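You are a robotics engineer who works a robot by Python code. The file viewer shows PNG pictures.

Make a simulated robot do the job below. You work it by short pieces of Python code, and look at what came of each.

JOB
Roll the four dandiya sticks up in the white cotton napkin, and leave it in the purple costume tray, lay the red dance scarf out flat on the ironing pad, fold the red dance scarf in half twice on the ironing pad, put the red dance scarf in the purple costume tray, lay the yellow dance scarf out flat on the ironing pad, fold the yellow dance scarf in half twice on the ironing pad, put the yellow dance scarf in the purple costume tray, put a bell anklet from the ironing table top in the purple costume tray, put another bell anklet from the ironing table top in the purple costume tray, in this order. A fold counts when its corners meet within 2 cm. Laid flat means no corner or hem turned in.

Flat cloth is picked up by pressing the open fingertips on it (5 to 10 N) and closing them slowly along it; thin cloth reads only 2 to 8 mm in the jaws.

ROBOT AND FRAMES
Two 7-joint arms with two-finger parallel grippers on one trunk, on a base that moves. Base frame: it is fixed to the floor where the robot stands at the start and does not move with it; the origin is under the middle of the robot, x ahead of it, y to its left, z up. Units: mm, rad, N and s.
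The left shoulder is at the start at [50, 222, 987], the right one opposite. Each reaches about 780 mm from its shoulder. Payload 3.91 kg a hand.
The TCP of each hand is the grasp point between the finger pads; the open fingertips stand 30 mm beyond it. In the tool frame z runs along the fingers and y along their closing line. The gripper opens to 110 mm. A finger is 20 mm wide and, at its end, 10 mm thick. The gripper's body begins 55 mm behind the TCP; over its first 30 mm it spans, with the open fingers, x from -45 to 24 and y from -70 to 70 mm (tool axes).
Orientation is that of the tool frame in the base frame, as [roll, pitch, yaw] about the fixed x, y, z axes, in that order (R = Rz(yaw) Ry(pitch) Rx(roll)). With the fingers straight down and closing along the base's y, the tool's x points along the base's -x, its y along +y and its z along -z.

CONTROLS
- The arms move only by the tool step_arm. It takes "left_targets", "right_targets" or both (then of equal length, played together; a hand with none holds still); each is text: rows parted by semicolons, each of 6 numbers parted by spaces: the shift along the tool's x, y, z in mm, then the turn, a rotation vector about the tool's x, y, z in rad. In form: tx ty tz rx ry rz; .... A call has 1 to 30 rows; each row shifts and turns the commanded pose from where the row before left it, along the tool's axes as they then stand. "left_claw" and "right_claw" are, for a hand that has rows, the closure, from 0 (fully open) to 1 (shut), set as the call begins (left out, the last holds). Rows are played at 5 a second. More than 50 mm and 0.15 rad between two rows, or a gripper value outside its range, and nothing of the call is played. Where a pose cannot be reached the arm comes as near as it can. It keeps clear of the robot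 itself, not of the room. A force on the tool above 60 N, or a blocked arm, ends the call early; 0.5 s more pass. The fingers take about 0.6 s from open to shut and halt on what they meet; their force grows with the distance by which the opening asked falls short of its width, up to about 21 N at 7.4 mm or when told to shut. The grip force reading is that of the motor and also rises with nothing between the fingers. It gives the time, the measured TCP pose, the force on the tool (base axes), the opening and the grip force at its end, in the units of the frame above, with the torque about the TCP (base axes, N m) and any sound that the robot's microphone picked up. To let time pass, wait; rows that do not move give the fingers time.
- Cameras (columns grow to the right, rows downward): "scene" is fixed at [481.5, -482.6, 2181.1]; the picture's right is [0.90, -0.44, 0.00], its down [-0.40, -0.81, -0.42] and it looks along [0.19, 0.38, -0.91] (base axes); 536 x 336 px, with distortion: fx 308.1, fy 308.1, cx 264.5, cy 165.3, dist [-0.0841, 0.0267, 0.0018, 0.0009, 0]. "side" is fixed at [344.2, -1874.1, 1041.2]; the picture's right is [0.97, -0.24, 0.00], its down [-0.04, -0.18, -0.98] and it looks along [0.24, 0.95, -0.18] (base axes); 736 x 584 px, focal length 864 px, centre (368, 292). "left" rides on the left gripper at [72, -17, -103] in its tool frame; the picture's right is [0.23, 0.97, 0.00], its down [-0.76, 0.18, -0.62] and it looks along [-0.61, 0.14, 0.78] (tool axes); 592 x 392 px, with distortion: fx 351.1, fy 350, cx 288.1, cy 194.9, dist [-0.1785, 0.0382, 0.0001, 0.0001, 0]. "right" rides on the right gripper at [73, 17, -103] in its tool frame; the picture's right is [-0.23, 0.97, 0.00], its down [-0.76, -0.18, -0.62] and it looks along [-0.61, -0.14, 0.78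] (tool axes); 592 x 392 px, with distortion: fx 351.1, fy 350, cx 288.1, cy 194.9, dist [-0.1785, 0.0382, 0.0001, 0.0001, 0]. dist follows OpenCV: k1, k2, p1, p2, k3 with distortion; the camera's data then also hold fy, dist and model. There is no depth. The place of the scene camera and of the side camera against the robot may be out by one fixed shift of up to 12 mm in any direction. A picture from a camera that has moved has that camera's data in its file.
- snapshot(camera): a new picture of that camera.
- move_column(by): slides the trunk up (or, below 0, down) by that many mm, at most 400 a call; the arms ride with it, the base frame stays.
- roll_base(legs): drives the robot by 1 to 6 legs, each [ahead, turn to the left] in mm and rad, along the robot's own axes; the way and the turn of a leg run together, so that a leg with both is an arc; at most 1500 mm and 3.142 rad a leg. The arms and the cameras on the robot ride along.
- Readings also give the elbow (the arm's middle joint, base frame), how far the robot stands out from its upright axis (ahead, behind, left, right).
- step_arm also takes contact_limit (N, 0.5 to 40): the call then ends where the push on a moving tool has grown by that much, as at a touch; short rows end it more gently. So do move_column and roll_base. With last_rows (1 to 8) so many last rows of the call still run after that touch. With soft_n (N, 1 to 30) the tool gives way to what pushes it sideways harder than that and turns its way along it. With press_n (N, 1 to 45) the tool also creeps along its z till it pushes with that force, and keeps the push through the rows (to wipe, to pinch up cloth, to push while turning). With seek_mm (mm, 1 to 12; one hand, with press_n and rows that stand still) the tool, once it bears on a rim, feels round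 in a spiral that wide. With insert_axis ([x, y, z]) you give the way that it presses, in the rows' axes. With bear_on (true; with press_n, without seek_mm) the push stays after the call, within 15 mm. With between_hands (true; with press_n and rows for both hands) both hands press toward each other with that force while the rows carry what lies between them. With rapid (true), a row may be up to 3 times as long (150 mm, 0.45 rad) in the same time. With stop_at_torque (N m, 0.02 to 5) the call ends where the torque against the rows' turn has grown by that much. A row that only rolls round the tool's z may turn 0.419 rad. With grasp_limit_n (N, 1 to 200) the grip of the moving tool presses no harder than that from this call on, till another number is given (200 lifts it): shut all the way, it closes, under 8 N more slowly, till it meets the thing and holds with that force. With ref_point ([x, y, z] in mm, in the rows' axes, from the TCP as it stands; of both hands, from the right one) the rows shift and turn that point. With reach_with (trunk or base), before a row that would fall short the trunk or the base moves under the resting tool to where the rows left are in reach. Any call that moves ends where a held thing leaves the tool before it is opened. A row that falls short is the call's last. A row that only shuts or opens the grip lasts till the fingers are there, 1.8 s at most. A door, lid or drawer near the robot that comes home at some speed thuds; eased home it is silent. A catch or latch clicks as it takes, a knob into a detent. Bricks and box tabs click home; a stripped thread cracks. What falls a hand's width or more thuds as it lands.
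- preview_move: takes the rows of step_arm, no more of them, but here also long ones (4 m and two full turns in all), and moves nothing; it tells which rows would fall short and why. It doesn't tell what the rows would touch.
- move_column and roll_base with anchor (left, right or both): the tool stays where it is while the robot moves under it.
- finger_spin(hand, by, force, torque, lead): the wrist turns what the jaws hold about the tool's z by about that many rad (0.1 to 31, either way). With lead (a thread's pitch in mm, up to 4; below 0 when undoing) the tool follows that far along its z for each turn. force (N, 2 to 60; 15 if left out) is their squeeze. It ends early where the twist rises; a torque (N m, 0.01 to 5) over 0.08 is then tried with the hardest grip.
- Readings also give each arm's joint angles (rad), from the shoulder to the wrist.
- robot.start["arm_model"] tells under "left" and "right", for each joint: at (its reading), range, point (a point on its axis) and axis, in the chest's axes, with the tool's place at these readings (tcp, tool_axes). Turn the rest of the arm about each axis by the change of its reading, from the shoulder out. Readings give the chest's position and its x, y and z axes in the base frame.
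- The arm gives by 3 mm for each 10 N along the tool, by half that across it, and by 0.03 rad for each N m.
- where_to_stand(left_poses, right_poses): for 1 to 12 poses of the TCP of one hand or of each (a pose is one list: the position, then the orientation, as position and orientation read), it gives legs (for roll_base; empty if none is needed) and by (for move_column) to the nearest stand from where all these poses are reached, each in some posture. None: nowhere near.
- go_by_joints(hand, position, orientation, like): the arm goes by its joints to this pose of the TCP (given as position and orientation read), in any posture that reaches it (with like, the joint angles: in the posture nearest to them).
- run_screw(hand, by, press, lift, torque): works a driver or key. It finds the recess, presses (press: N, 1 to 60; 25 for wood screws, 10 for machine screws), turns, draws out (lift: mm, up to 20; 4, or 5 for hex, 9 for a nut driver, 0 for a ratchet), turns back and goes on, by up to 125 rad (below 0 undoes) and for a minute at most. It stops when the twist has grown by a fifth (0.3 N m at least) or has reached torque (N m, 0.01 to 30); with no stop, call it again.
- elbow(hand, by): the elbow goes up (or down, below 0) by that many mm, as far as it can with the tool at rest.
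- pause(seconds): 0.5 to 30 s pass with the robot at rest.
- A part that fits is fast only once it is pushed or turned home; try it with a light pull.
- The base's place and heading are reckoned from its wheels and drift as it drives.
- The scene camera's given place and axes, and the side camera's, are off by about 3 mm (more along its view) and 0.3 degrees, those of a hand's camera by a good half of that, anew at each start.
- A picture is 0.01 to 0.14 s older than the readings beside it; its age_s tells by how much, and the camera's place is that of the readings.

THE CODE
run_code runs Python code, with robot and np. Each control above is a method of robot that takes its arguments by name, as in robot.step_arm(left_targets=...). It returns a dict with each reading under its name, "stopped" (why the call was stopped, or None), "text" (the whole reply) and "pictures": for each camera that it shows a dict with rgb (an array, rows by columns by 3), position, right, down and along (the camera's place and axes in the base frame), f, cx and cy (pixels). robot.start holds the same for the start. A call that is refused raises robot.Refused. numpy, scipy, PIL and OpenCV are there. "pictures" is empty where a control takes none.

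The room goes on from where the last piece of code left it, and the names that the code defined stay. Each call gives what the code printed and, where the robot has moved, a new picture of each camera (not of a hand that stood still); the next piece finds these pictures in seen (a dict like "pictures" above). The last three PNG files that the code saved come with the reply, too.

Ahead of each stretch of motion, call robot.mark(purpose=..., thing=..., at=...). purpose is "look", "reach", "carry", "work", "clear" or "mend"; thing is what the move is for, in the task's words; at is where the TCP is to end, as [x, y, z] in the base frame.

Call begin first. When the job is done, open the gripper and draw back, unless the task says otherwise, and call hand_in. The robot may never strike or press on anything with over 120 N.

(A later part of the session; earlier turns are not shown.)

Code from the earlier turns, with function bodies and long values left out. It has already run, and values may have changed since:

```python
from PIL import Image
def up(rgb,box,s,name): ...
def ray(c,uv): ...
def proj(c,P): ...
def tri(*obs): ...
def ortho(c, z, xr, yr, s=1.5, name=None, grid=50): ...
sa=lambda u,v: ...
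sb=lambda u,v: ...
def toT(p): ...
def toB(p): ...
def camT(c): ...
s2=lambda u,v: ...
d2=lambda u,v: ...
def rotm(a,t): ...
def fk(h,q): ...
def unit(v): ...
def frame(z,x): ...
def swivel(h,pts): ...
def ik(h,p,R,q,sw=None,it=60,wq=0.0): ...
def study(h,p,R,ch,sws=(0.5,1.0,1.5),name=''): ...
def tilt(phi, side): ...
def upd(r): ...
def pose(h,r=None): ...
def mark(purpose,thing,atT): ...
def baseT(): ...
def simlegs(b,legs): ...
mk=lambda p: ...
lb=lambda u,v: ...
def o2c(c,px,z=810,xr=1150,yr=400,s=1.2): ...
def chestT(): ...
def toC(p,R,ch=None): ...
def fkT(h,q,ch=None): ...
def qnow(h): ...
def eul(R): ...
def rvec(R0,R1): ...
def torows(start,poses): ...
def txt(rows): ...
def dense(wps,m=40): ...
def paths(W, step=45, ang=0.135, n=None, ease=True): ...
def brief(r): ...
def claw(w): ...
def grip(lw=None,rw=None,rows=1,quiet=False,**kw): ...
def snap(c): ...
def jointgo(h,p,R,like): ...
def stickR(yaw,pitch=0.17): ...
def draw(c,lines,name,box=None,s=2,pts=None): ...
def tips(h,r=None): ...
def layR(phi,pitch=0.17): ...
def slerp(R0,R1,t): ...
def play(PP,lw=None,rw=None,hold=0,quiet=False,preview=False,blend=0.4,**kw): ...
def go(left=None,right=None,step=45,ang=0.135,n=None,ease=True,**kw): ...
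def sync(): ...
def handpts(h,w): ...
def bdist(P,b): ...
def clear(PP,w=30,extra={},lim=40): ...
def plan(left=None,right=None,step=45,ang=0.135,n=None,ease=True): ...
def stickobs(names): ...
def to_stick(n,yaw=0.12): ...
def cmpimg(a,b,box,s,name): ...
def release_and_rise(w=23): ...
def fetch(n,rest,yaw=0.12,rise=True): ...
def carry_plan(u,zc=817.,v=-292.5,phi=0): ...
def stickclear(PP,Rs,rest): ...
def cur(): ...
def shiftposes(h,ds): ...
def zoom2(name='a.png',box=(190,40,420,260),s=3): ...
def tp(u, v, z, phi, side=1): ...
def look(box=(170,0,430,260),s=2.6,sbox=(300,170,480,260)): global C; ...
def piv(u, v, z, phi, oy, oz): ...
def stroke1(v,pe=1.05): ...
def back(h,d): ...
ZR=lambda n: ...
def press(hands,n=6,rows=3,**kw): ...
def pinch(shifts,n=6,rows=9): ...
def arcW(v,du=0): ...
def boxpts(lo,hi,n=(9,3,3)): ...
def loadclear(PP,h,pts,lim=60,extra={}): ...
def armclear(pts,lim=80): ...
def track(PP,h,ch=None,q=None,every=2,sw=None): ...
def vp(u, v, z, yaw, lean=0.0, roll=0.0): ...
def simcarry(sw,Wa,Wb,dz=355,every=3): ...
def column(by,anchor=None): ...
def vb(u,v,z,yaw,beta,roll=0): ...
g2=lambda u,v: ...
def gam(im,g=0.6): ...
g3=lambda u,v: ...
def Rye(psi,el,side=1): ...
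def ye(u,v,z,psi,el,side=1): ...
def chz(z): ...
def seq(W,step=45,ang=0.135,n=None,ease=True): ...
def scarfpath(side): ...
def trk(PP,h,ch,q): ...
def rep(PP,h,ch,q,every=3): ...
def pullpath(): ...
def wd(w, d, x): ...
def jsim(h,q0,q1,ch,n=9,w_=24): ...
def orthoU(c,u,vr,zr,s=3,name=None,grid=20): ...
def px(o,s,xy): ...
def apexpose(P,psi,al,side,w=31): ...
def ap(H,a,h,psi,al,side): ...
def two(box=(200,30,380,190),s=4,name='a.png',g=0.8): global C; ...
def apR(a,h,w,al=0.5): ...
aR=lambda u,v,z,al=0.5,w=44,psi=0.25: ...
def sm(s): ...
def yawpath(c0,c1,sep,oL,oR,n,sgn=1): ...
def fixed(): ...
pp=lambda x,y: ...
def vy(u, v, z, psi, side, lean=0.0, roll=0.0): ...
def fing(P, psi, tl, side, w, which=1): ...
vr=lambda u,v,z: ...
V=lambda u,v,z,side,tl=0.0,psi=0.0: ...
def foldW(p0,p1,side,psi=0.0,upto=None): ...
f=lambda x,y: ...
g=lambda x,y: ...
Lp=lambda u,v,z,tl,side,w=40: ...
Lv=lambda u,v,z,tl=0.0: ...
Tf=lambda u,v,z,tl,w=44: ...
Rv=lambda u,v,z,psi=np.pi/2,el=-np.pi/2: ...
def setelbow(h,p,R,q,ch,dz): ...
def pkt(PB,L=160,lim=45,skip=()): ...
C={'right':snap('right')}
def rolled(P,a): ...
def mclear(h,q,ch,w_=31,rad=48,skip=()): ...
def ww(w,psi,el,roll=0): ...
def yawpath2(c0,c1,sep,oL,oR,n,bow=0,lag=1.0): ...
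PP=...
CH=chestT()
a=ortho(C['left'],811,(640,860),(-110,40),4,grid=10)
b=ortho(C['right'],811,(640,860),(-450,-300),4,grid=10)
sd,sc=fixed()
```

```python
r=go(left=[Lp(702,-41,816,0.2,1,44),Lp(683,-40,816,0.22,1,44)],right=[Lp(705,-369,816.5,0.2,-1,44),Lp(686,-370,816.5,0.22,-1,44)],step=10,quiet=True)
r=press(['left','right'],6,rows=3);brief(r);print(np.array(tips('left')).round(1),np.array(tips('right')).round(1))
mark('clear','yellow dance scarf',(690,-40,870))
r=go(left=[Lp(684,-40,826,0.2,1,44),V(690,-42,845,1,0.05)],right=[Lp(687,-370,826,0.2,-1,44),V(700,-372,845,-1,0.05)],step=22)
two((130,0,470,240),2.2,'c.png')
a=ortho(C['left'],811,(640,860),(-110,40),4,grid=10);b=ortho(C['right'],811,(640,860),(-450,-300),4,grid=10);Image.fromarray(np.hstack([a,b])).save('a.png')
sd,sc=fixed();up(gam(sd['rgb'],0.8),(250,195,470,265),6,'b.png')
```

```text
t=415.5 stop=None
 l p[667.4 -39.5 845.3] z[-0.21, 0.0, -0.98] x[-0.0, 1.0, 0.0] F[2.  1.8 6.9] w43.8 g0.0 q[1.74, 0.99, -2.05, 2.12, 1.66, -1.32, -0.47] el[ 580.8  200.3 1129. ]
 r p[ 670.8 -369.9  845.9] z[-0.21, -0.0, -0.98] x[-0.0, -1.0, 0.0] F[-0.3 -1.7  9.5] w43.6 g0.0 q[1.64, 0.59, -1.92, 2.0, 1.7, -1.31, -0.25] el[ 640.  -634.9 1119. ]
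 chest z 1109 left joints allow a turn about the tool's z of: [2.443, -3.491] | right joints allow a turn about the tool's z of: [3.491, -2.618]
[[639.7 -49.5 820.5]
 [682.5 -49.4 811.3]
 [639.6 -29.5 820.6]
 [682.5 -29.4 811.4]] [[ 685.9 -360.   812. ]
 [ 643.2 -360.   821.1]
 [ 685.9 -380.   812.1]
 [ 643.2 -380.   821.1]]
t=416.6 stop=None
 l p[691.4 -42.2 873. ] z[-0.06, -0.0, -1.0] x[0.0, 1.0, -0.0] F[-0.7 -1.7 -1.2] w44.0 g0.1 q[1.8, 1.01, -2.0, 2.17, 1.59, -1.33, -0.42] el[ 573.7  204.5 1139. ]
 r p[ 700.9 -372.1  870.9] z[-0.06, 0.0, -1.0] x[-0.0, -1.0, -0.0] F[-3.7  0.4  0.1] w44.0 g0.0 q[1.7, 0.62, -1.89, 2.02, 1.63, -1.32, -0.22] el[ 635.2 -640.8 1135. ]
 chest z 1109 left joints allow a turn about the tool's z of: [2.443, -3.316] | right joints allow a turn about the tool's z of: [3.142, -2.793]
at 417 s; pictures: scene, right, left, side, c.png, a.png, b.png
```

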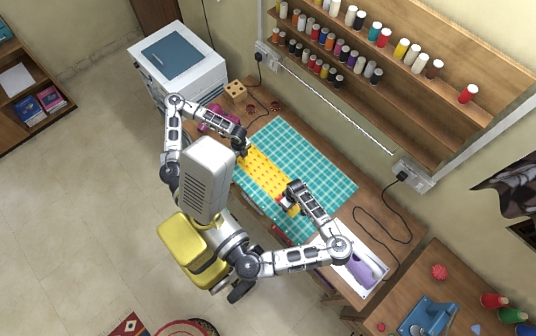

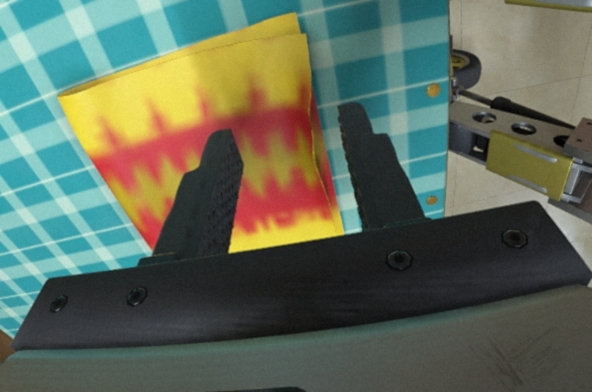

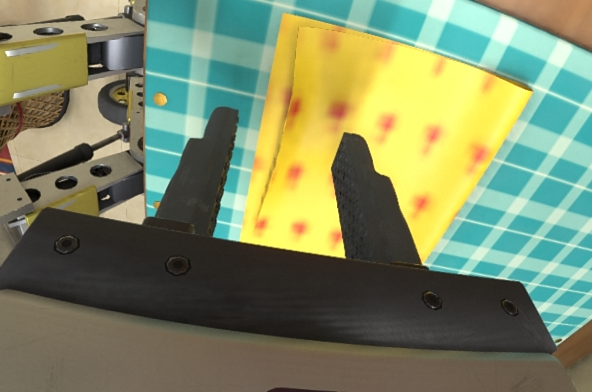

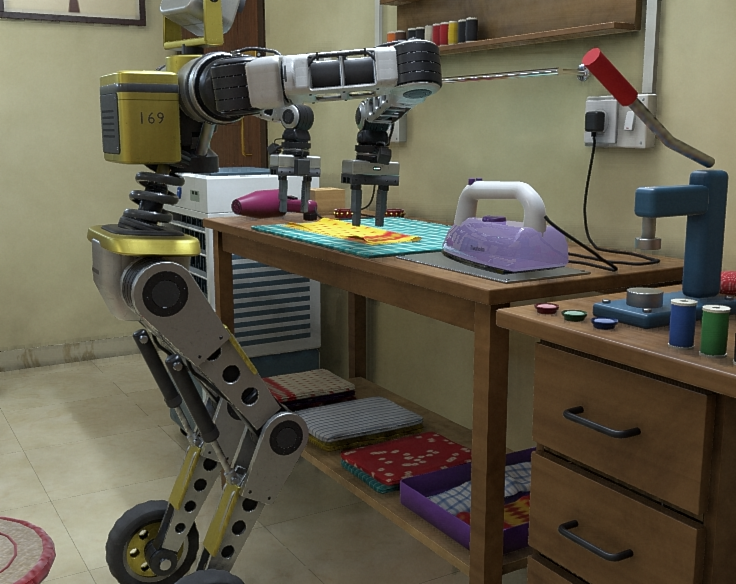

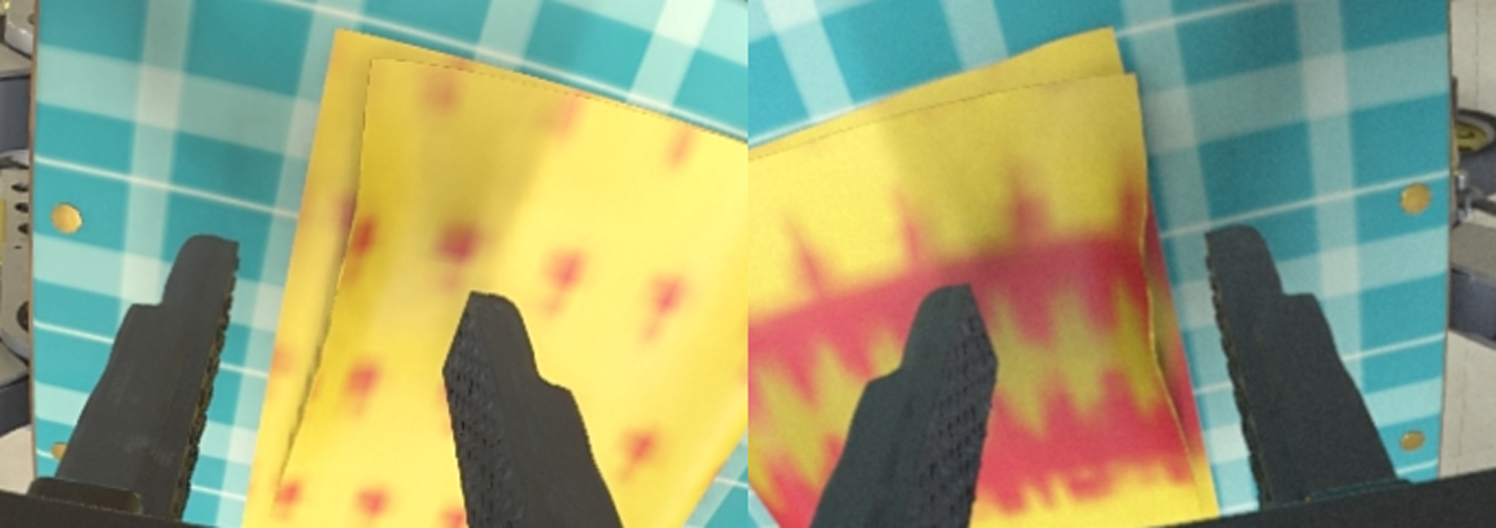

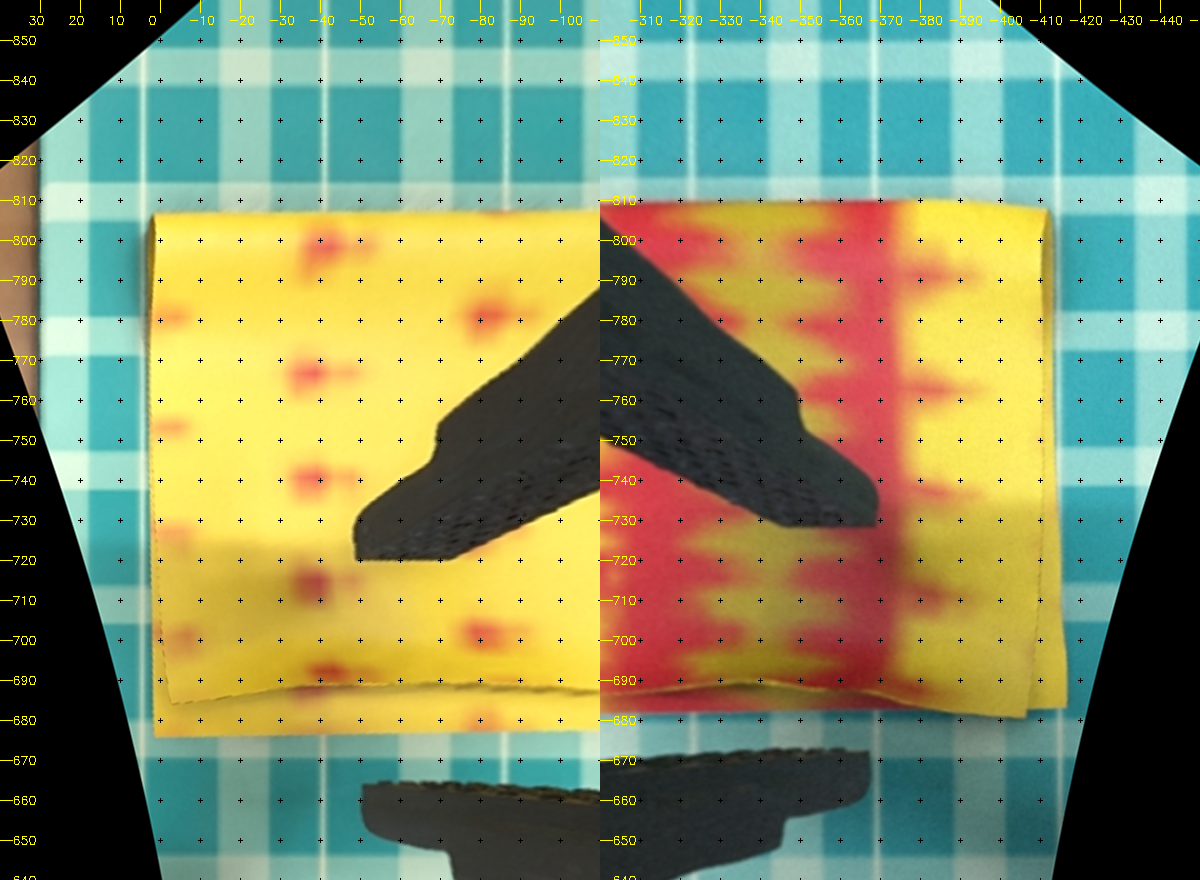

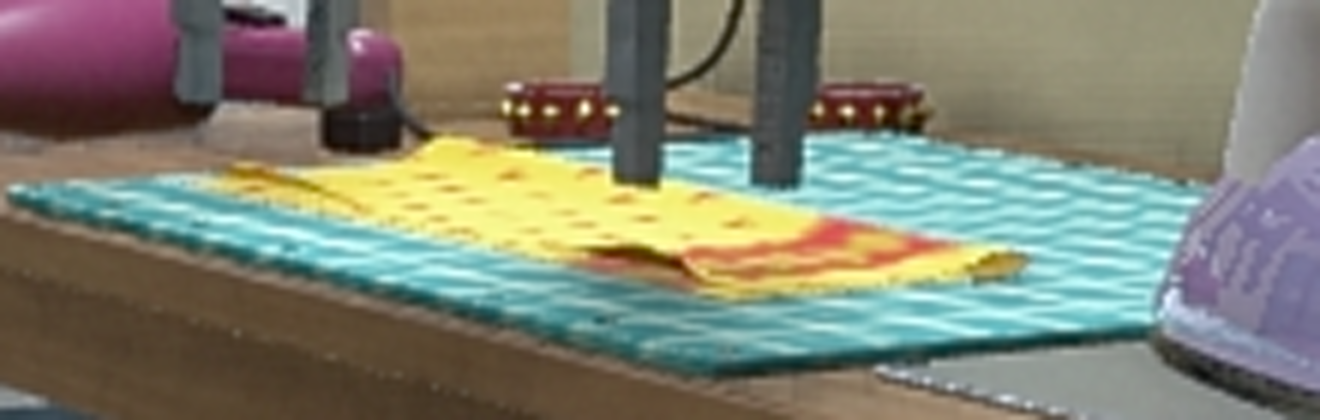

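```python
PP=plan(left=[ye(715,-170,862,0.65,-np.pi/2),Lv(738,-382,848,0.05)],right=[V(790,-440,868,-1),V(885,-490,878,-1,0,-0.3)],ang=0.14)
CH=chestT();rep(PP,'right',CH,qnow('right'),8);rep(PP,'left',CH,qnow('left'),8);clear(PP,55)
pv_=play(PP,preview=True)
if 'every row' in pv_['text']:
    mark('reach','yellow dance scarf',(738,-390,841))
    r=play(PP,lw=55)
    two((120,20,470,260),2.4)
    a=ortho(C['left'],811,(660,840),(-450,-330),4.5,grid=10);b=ortho(C['right'],811,(660,840),(-450,-330),4.5,grid=10);Image.fromarray(np.hstack([a,b])).save('b.png')
    sd,sc=fixed();ortho(sc,811,(640,860),(-460,60),2.6,'c.png',20)
```

```text
r 0 [ 711. -381.  847.] [1.71, 0.64, -1.88, 2.0, 1.63, -1.33, -0.27] e0 el [ 631. -646. 1138.] wr [ 722. -381. 1066.] {}
r 8 [ 839. -466.  873.] [1.73, 0.67, -1.86, 1.52, 1.71, -1.39, -0.62] e0 el [ 625. -654. 1142.] wr [ 839. -466. 1093.] {}
r 12 [ 885. -490.  878.] [1.71, 0.6, -1.85, 1.25, 1.74, -1.42, -0.67] e0 el [ 639. -635. 1139.] wr [ 885. -490. 1098.] {}
l 0 [693. -59. 847.] [1.8, 0.96, -1.99, 2.17, 1.59, -1.32, -0.29] e0 el [ 586.  194. 1143.] wr [ 703.  -58. 1066.] {}
l 8 [ 727. -280.  855.] [1.74, 0.17, -1.86, 1.71, 1.7, -1.31, 1.08] e0 el [ 691.  -10. 1152.] wr [ 726. -285. 1075.] {}
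l 12 [ 738. -382.  848.] [1.68, -0.2, -1.85, 1.26, 1.77, -1.37, 1.44] e0 el [ 682. -118. 1135.] wr [ 738. -393. 1068.] {}
left 13 rows, near: {'table': (37, 0)}
right 13 rows, near: {'table': (37, 0)}
hands apart 56.0
13 rows: every row is in reach
t=419.6 stop=None
 l p[ 736.7 -384.   876.5] z[-0.0, 0.05, -1.0] x[-1.0, 0.0, 0.0] F[ 0.6  1.1 -0.4] w55.2 g0.1 q[1.68, -0.2, -1.85, 1.26, 1.77, -1.37, 1.44] el[ 682.7 -117.8 1134. ]
 r p[ 884.6 -489.9  905.1] z[-0.01, -0.0, -1.0] x[-0.29, -0.96, 0.0] F[-2.1  0.8 -1.3] w44.0 g0.0 q[1.7, 0.59, -1.84, 1.24, 1.74, -1.43, -0.68] el[ 639.3 -633.7 1136. ]
 chest z 1109 left joints allow a turn about the tool's z of: [4.363, -1.571] | right joints allow a turn about the tool's z of: [3.665, -2.269]
at 420 s; pictures: scene, right, left, side, a.png, b.png, c.png
```

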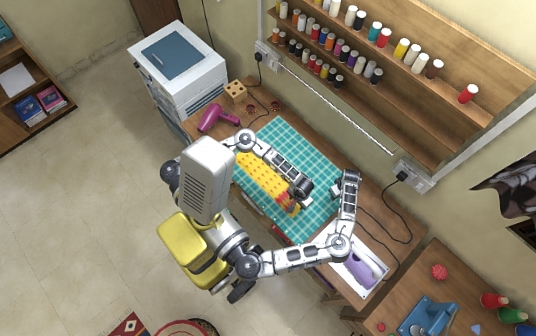

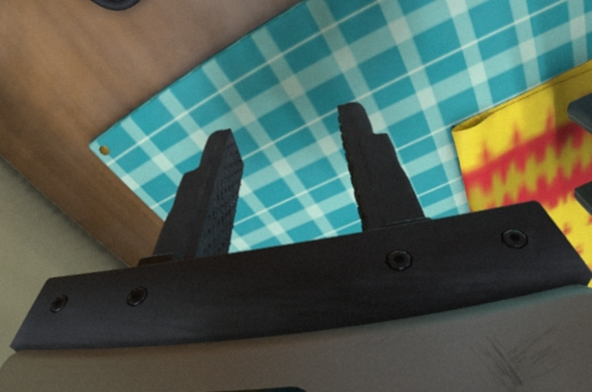

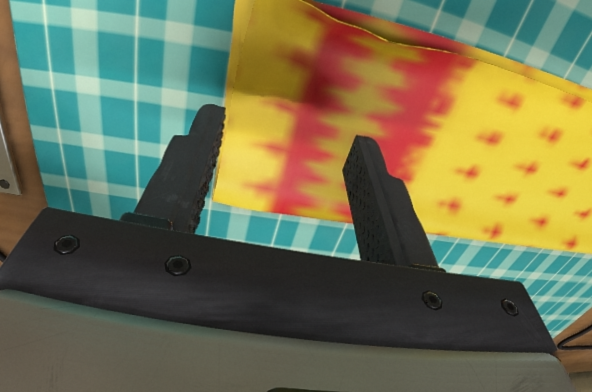

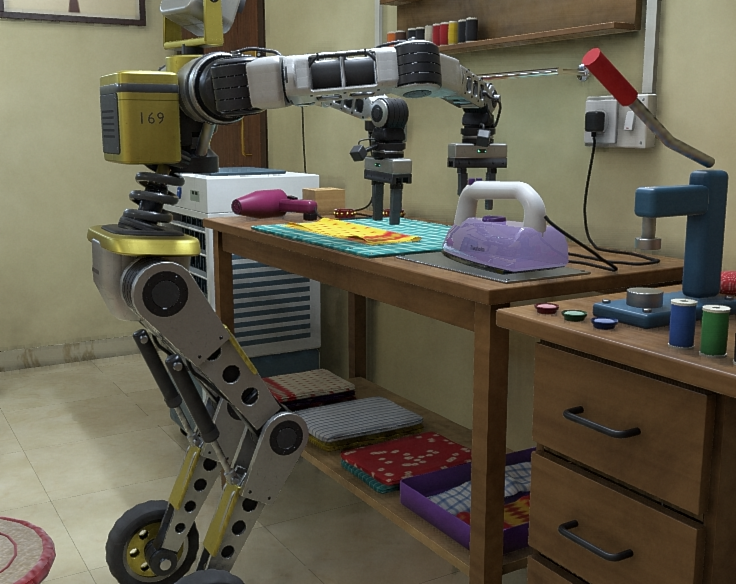

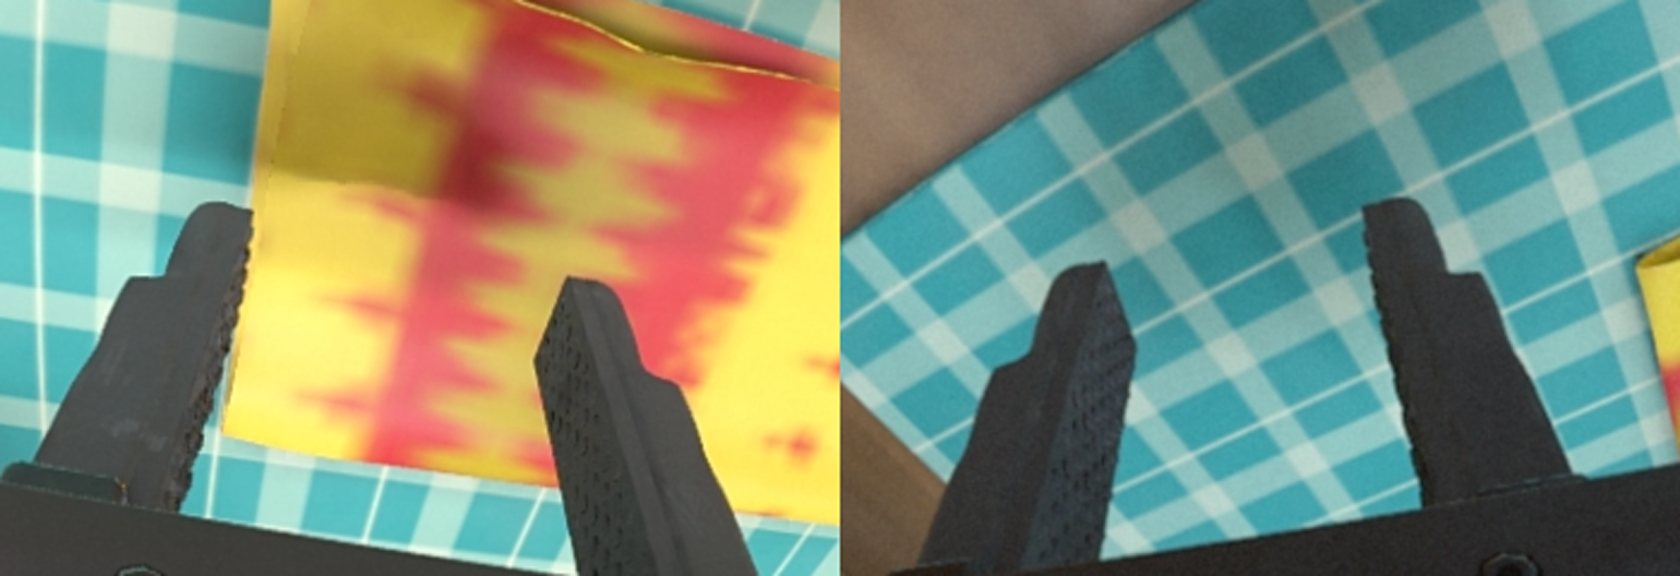

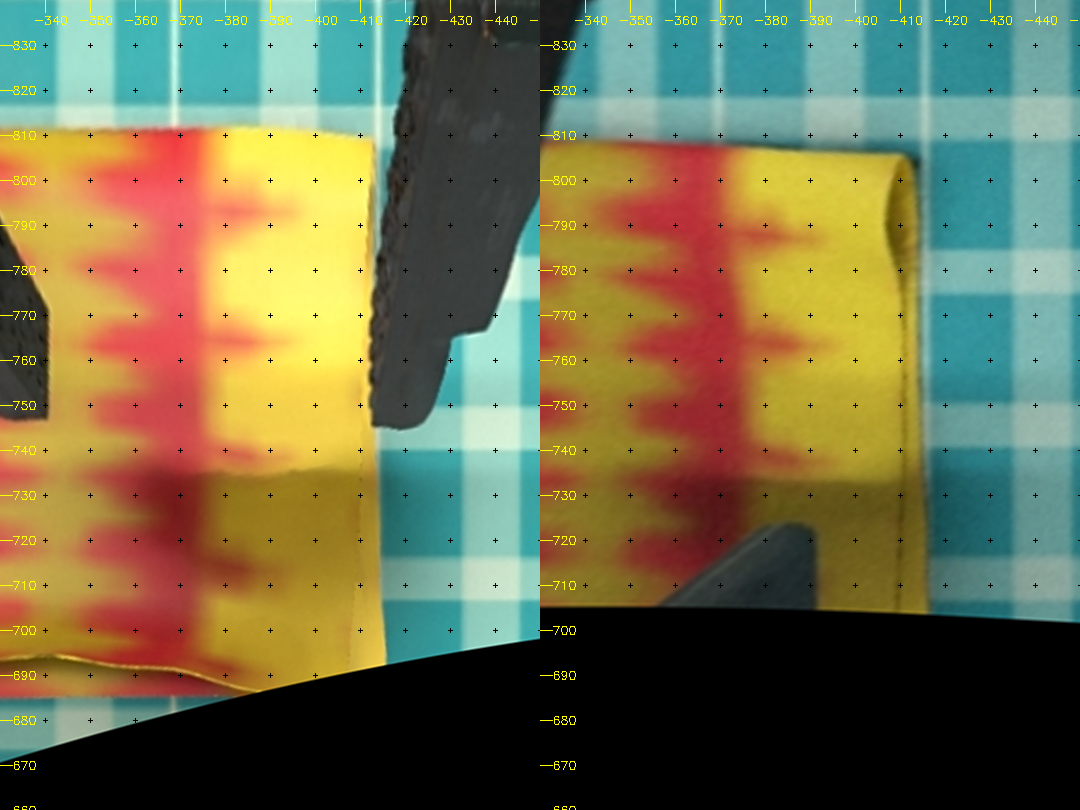

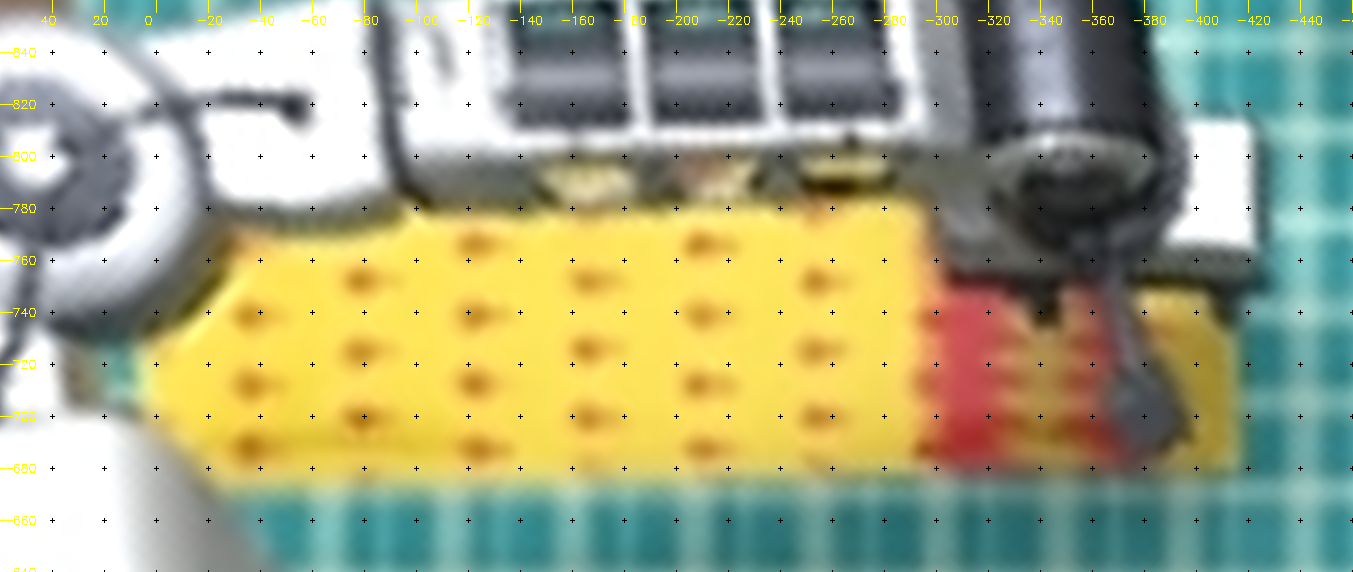

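```python
r=go(left=[Lv(738,-389,825,0.05),Lv(738.5,-390,812,0.05)],step=20,hold=1,quiet=True)
print([t.round(1).tolist() for t in tips('left')])
mark('work','yellow dance scarf',(738,-368,840))
r=pinch({'left':(0,23,0)},rows=11)
two((120,0,470,260),2.4);sd,sc=fixed();up(gam(sd['rgb'],0.8),(250,195,470,265),6,'b.png')
```

```text
[[747.8, -417.0, 809.2], [748.0, -361.8, 811.8], [727.8, -416.9, 809.3], [728.0, -361.8, 811.9]]
tips z [[807.8, 810.1, 807.8, 810.1]]
slow [28.4]
t=425.2 stop=None
 l p[ 738.2 -368.6  838.7] z[0.0, 0.05, -1.0] x[-1.0, 0.0, -0.0] F[ 0.9 -1.8  6.1] w3.2 g8.1 q[1.63, -0.17, -1.92, 1.3, 1.72, -1.29, 1.45] el[ 685.5 -108.2 1117. ]
 r p[ 884.2 -489.6  905.3] z[-0.01, -0.0, -1.0] x[-0.29, -0.96, 0.0] F[-0.8  1.2 -1.6] w44.0 g0.1 q[1.7, 0.59, -1.84, 1.24, 1.74, -1.43, -0.67] el[ 639.3 -633.7 1135. ]
 chest z 1108 left joints allow a turn about the tool's z of: [4.363, -1.571]
at 425 s; pictures: scene, left, side, a.png, b.png
```

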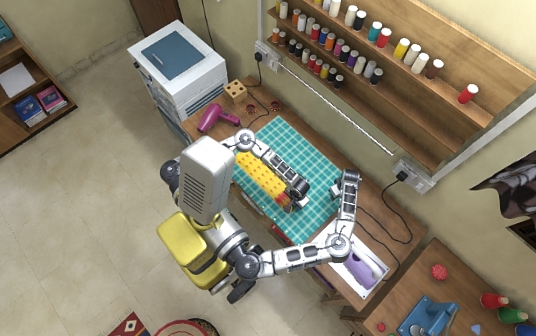

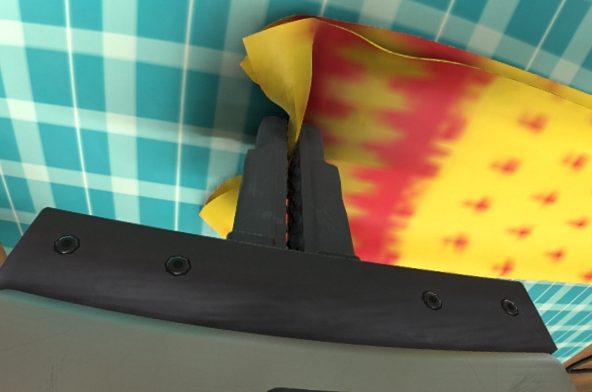

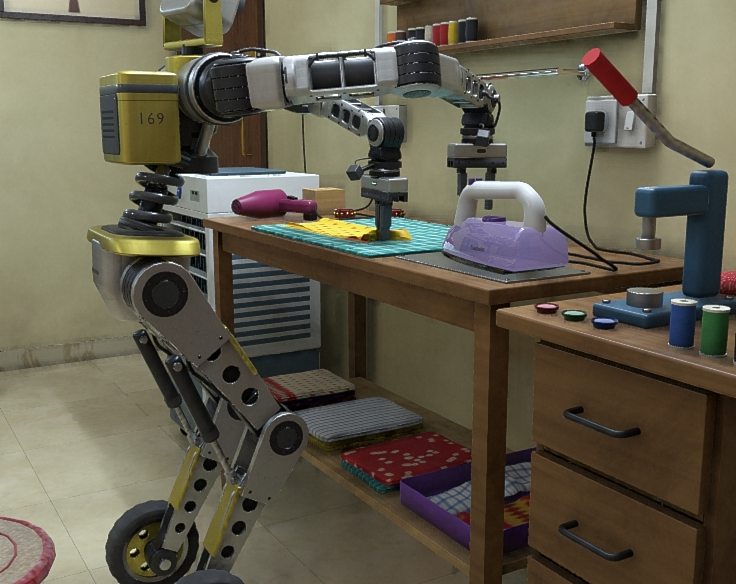

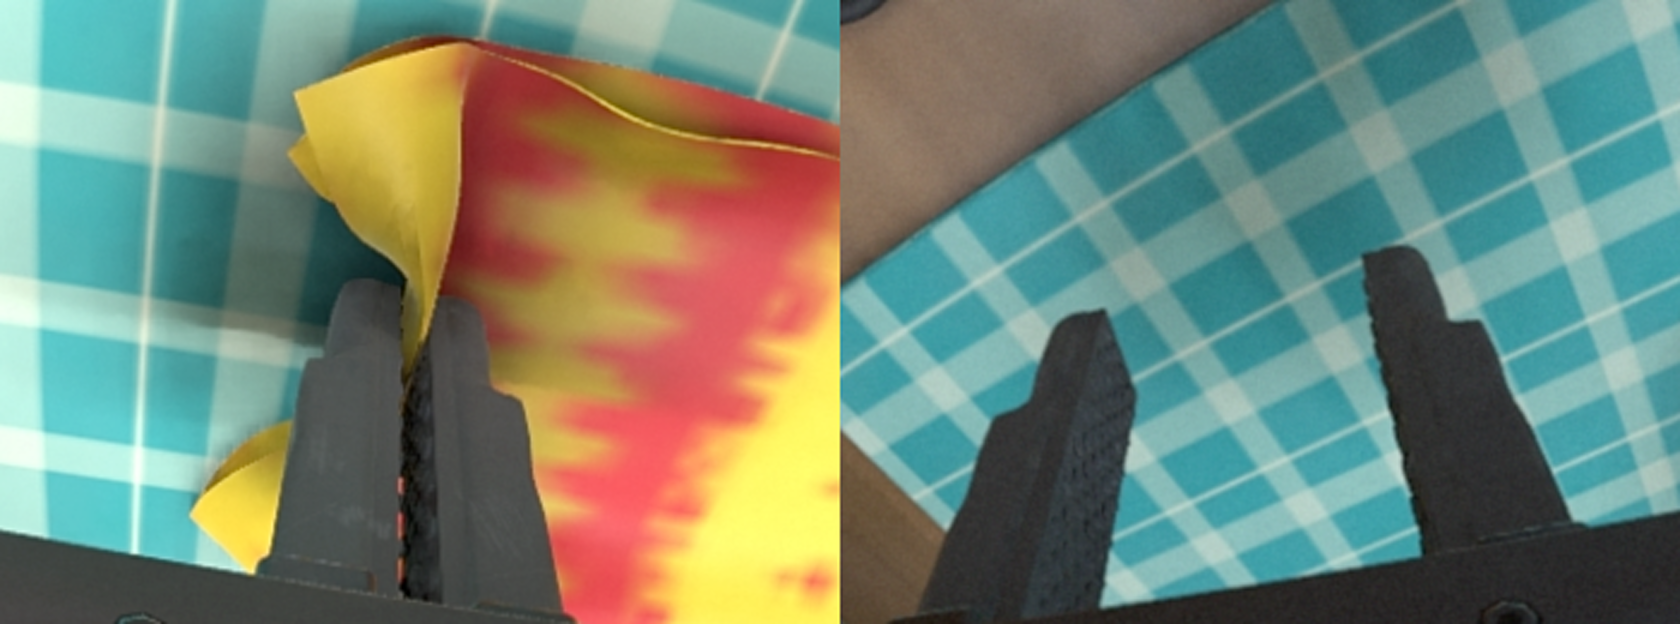

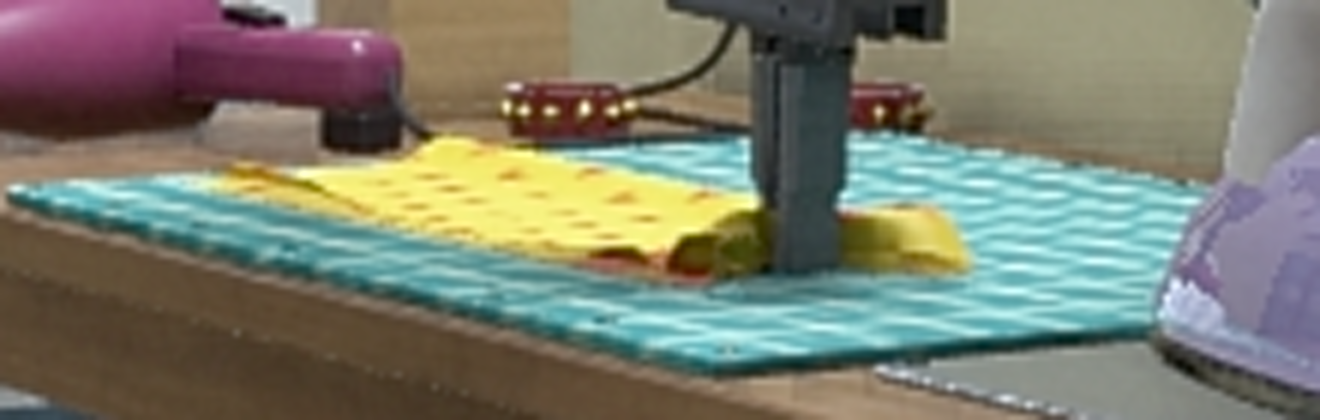

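```python
mark('work','yellow dance scarf',(731,-43,849))
W2=foldW((738,-367,811),(731,-43,811),1,np.pi/2)
r=go(left=W2+[Lv(731,-49,832),Lv(731,-43,819.5)],step=26,hold=1)
two((60,0,520,300),1.8)
sd,sc=fixed();up(gam(sd['rgb'],0.8),(240,170,420,270),8,'b.png')
ortho(C['left'],814,(660,840),(-230,40),4,'c.png',20)
```

```text
t=429.4 stop=None
 l p[729.9 -42.4 847.7] z[-0.01, 0.0, -1.0] x[-1.0, 0.0, 0.01] F[ 0.9 -1.9  0.8] w3.0 g7.2 q[1.72, 0.94, -2.0, 2.04, 1.52, -1.26, 1.1] el[ 590.9  192.1 1128. ]
 r p[ 884.5 -489.8  905. ] z[-0.01, -0.0, -1.0] x[-0.29, -0.96, 0.0] F[-1.2  1.2 -1.4] w44.0 g0.1 q[1.7, 0.59, -1.84, 1.24, 1.74, -1.43, -0.67] el[ 639.3 -633.7 1135. ]
 chest z 1108 left joints allow a turn about the tool's z of: [4.014, -1.92]
at 429 s; pictures: scene, left, side, a.png, b.png, c.png
```

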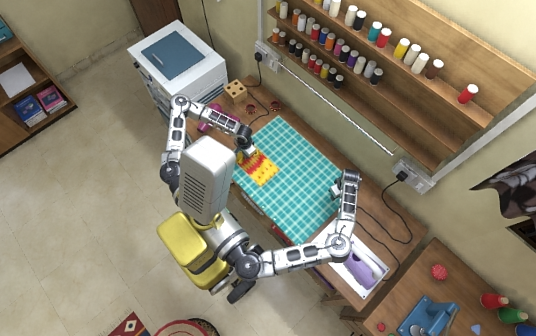

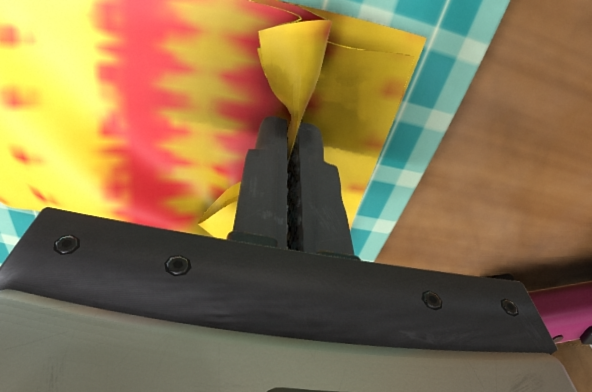

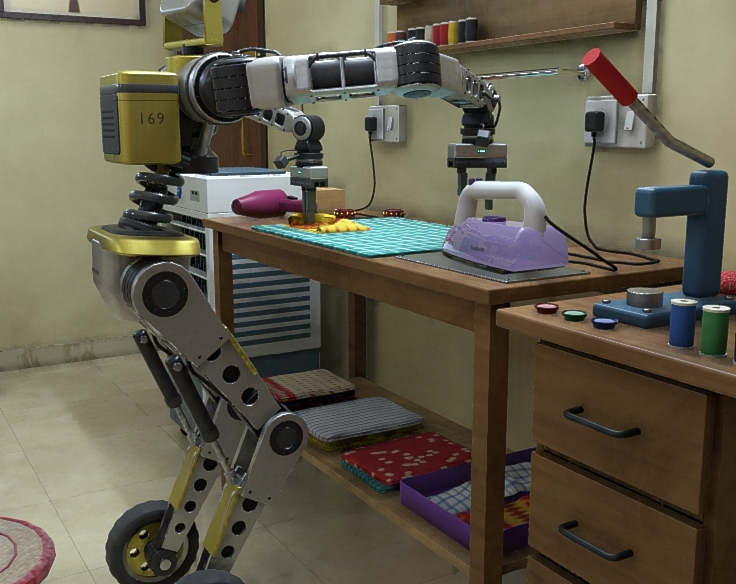

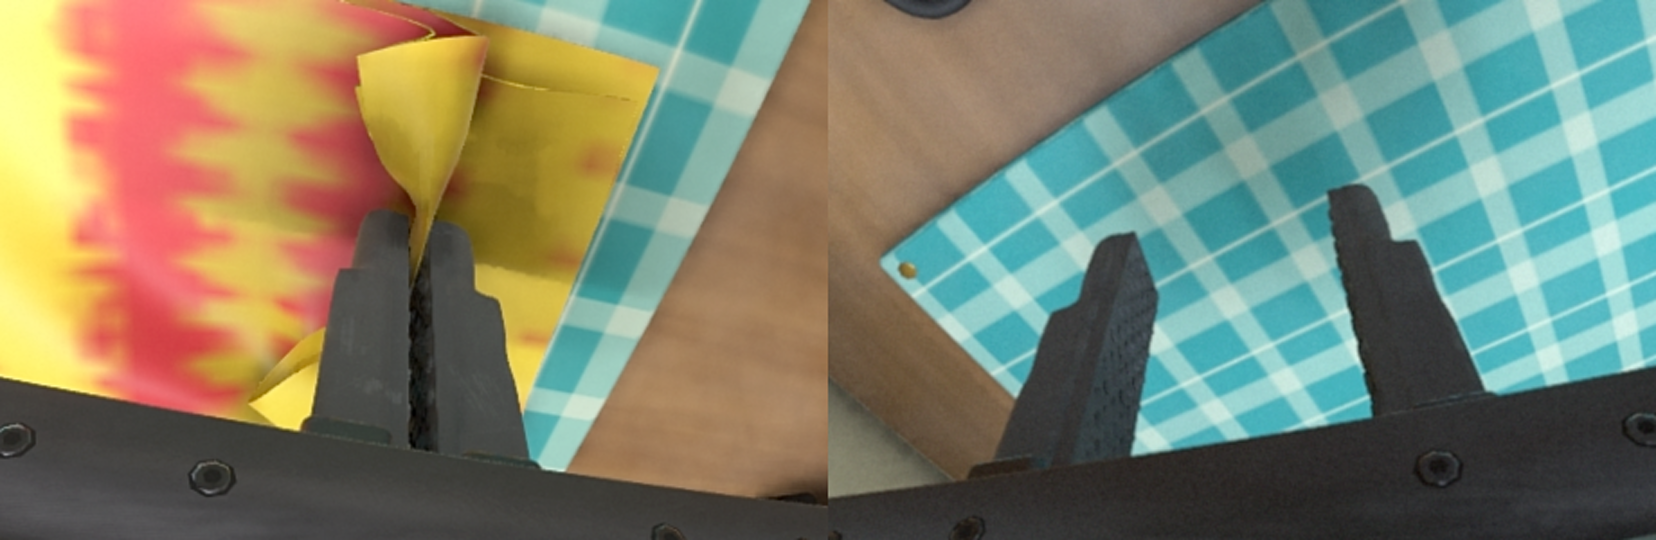

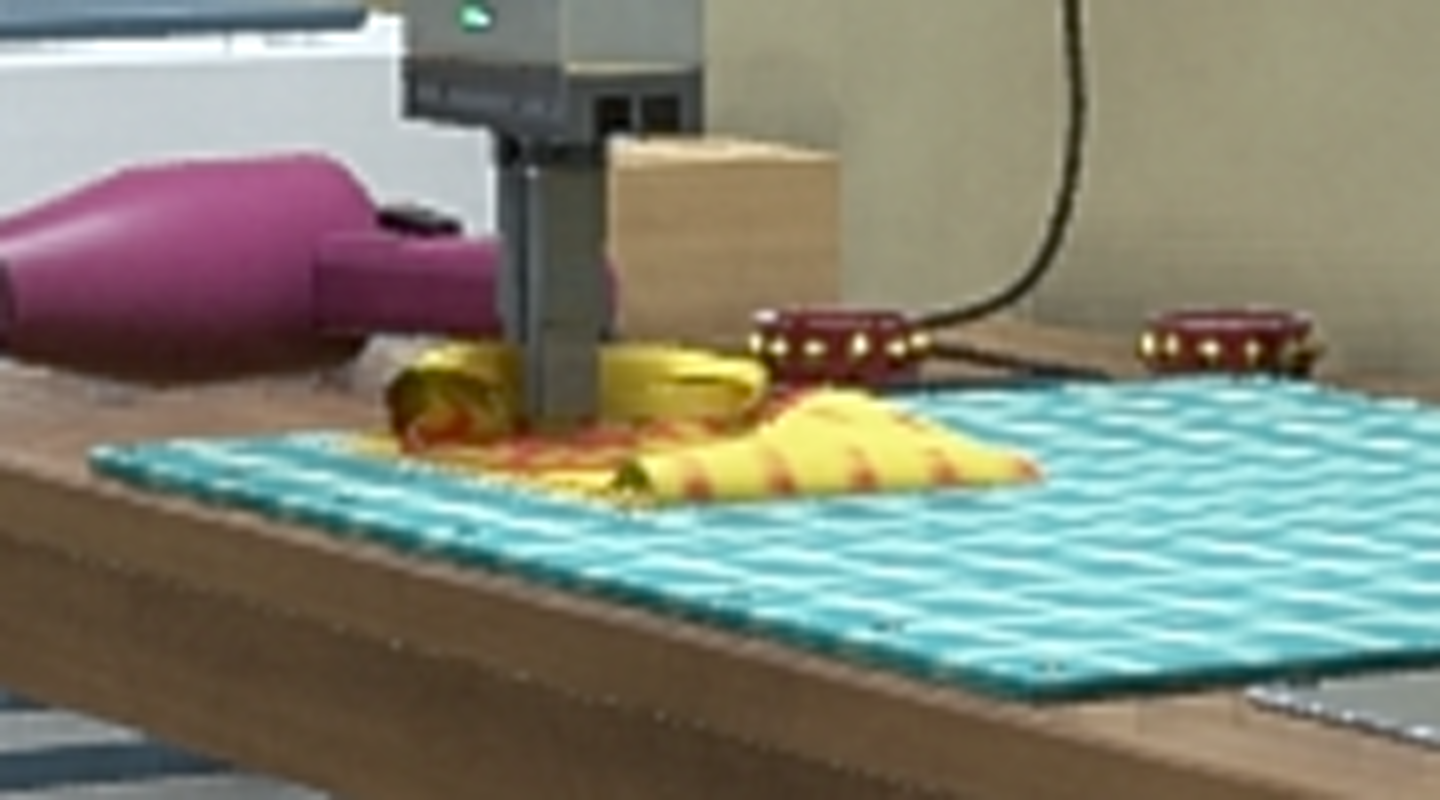

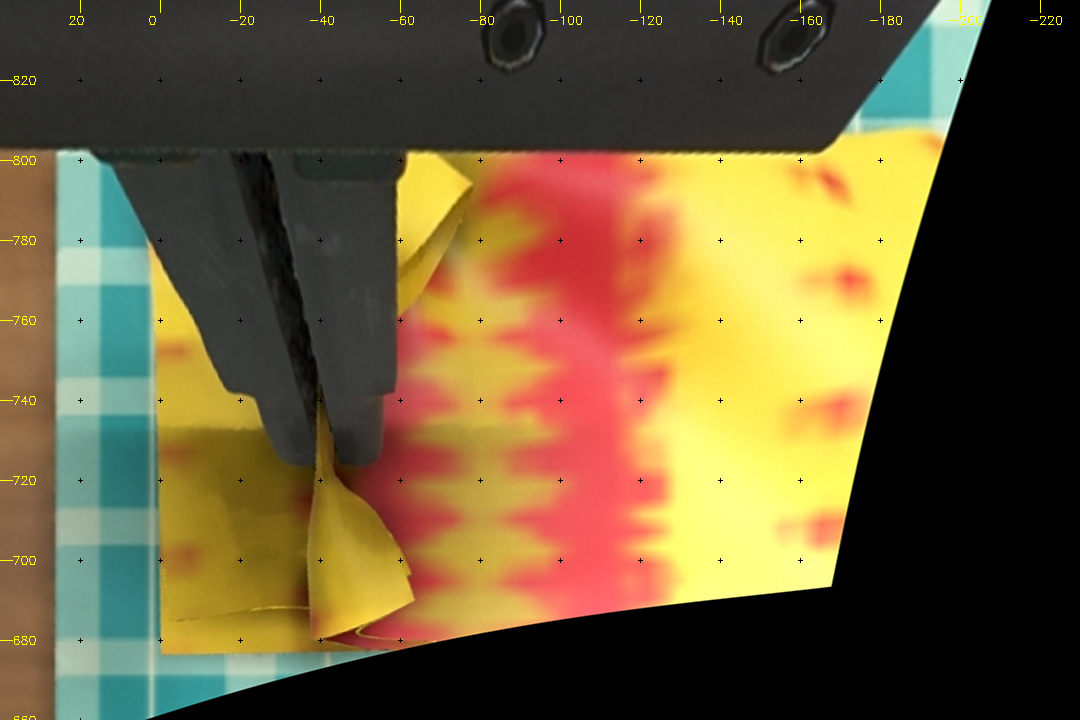

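```python
mark('work','yellow dance scarf',(731,-20,850))
r=play({'left':[Tf(731,-42,817,0.0,18)]},lw=18,quiet=True)
r=play({'left':[Tf(731,-40,817,0.08),Tf(731,-38,817,0.16)]},lw=44)
C={'left':snap('left')}
sd,sc=fixed();up(gam(sd['rgb'],0.8),(240,170,420,270),8,'b.png')
up(C['left']['rgb'],(180,0,440,240),5,'c.png')
```

```text
t=431.2 stop=None
 l p[731.2 -21.1 850.4] z[0.0, 0.16, -0.99] x[-1.0, 0.01, -0.0] F[ 0.4 -2.1 -1.4] w44.0 g0.1 q[1.76, 0.91, -2.05, 2.04, 1.46, -1.36, 1.15] el[ 597.4  186.  1137. ]
 r p[ 884.5 -489.8  905.2] z[-0.01, -0.0, -1.0] x[-0.29, -0.96, 0.0] F[-1.4  0.9 -1. ] w44.0 g0.0 q[1.7, 0.59, -1.84, 1.24, 1.74, -1.42, -0.67] el[ 639.3 -633.7 1136. ]
 chest z 1109 left joints allow a turn about the tool's z of: [4.014, -1.745]
at 431 s; pictures: scene, left, side, b.png, c.png
```

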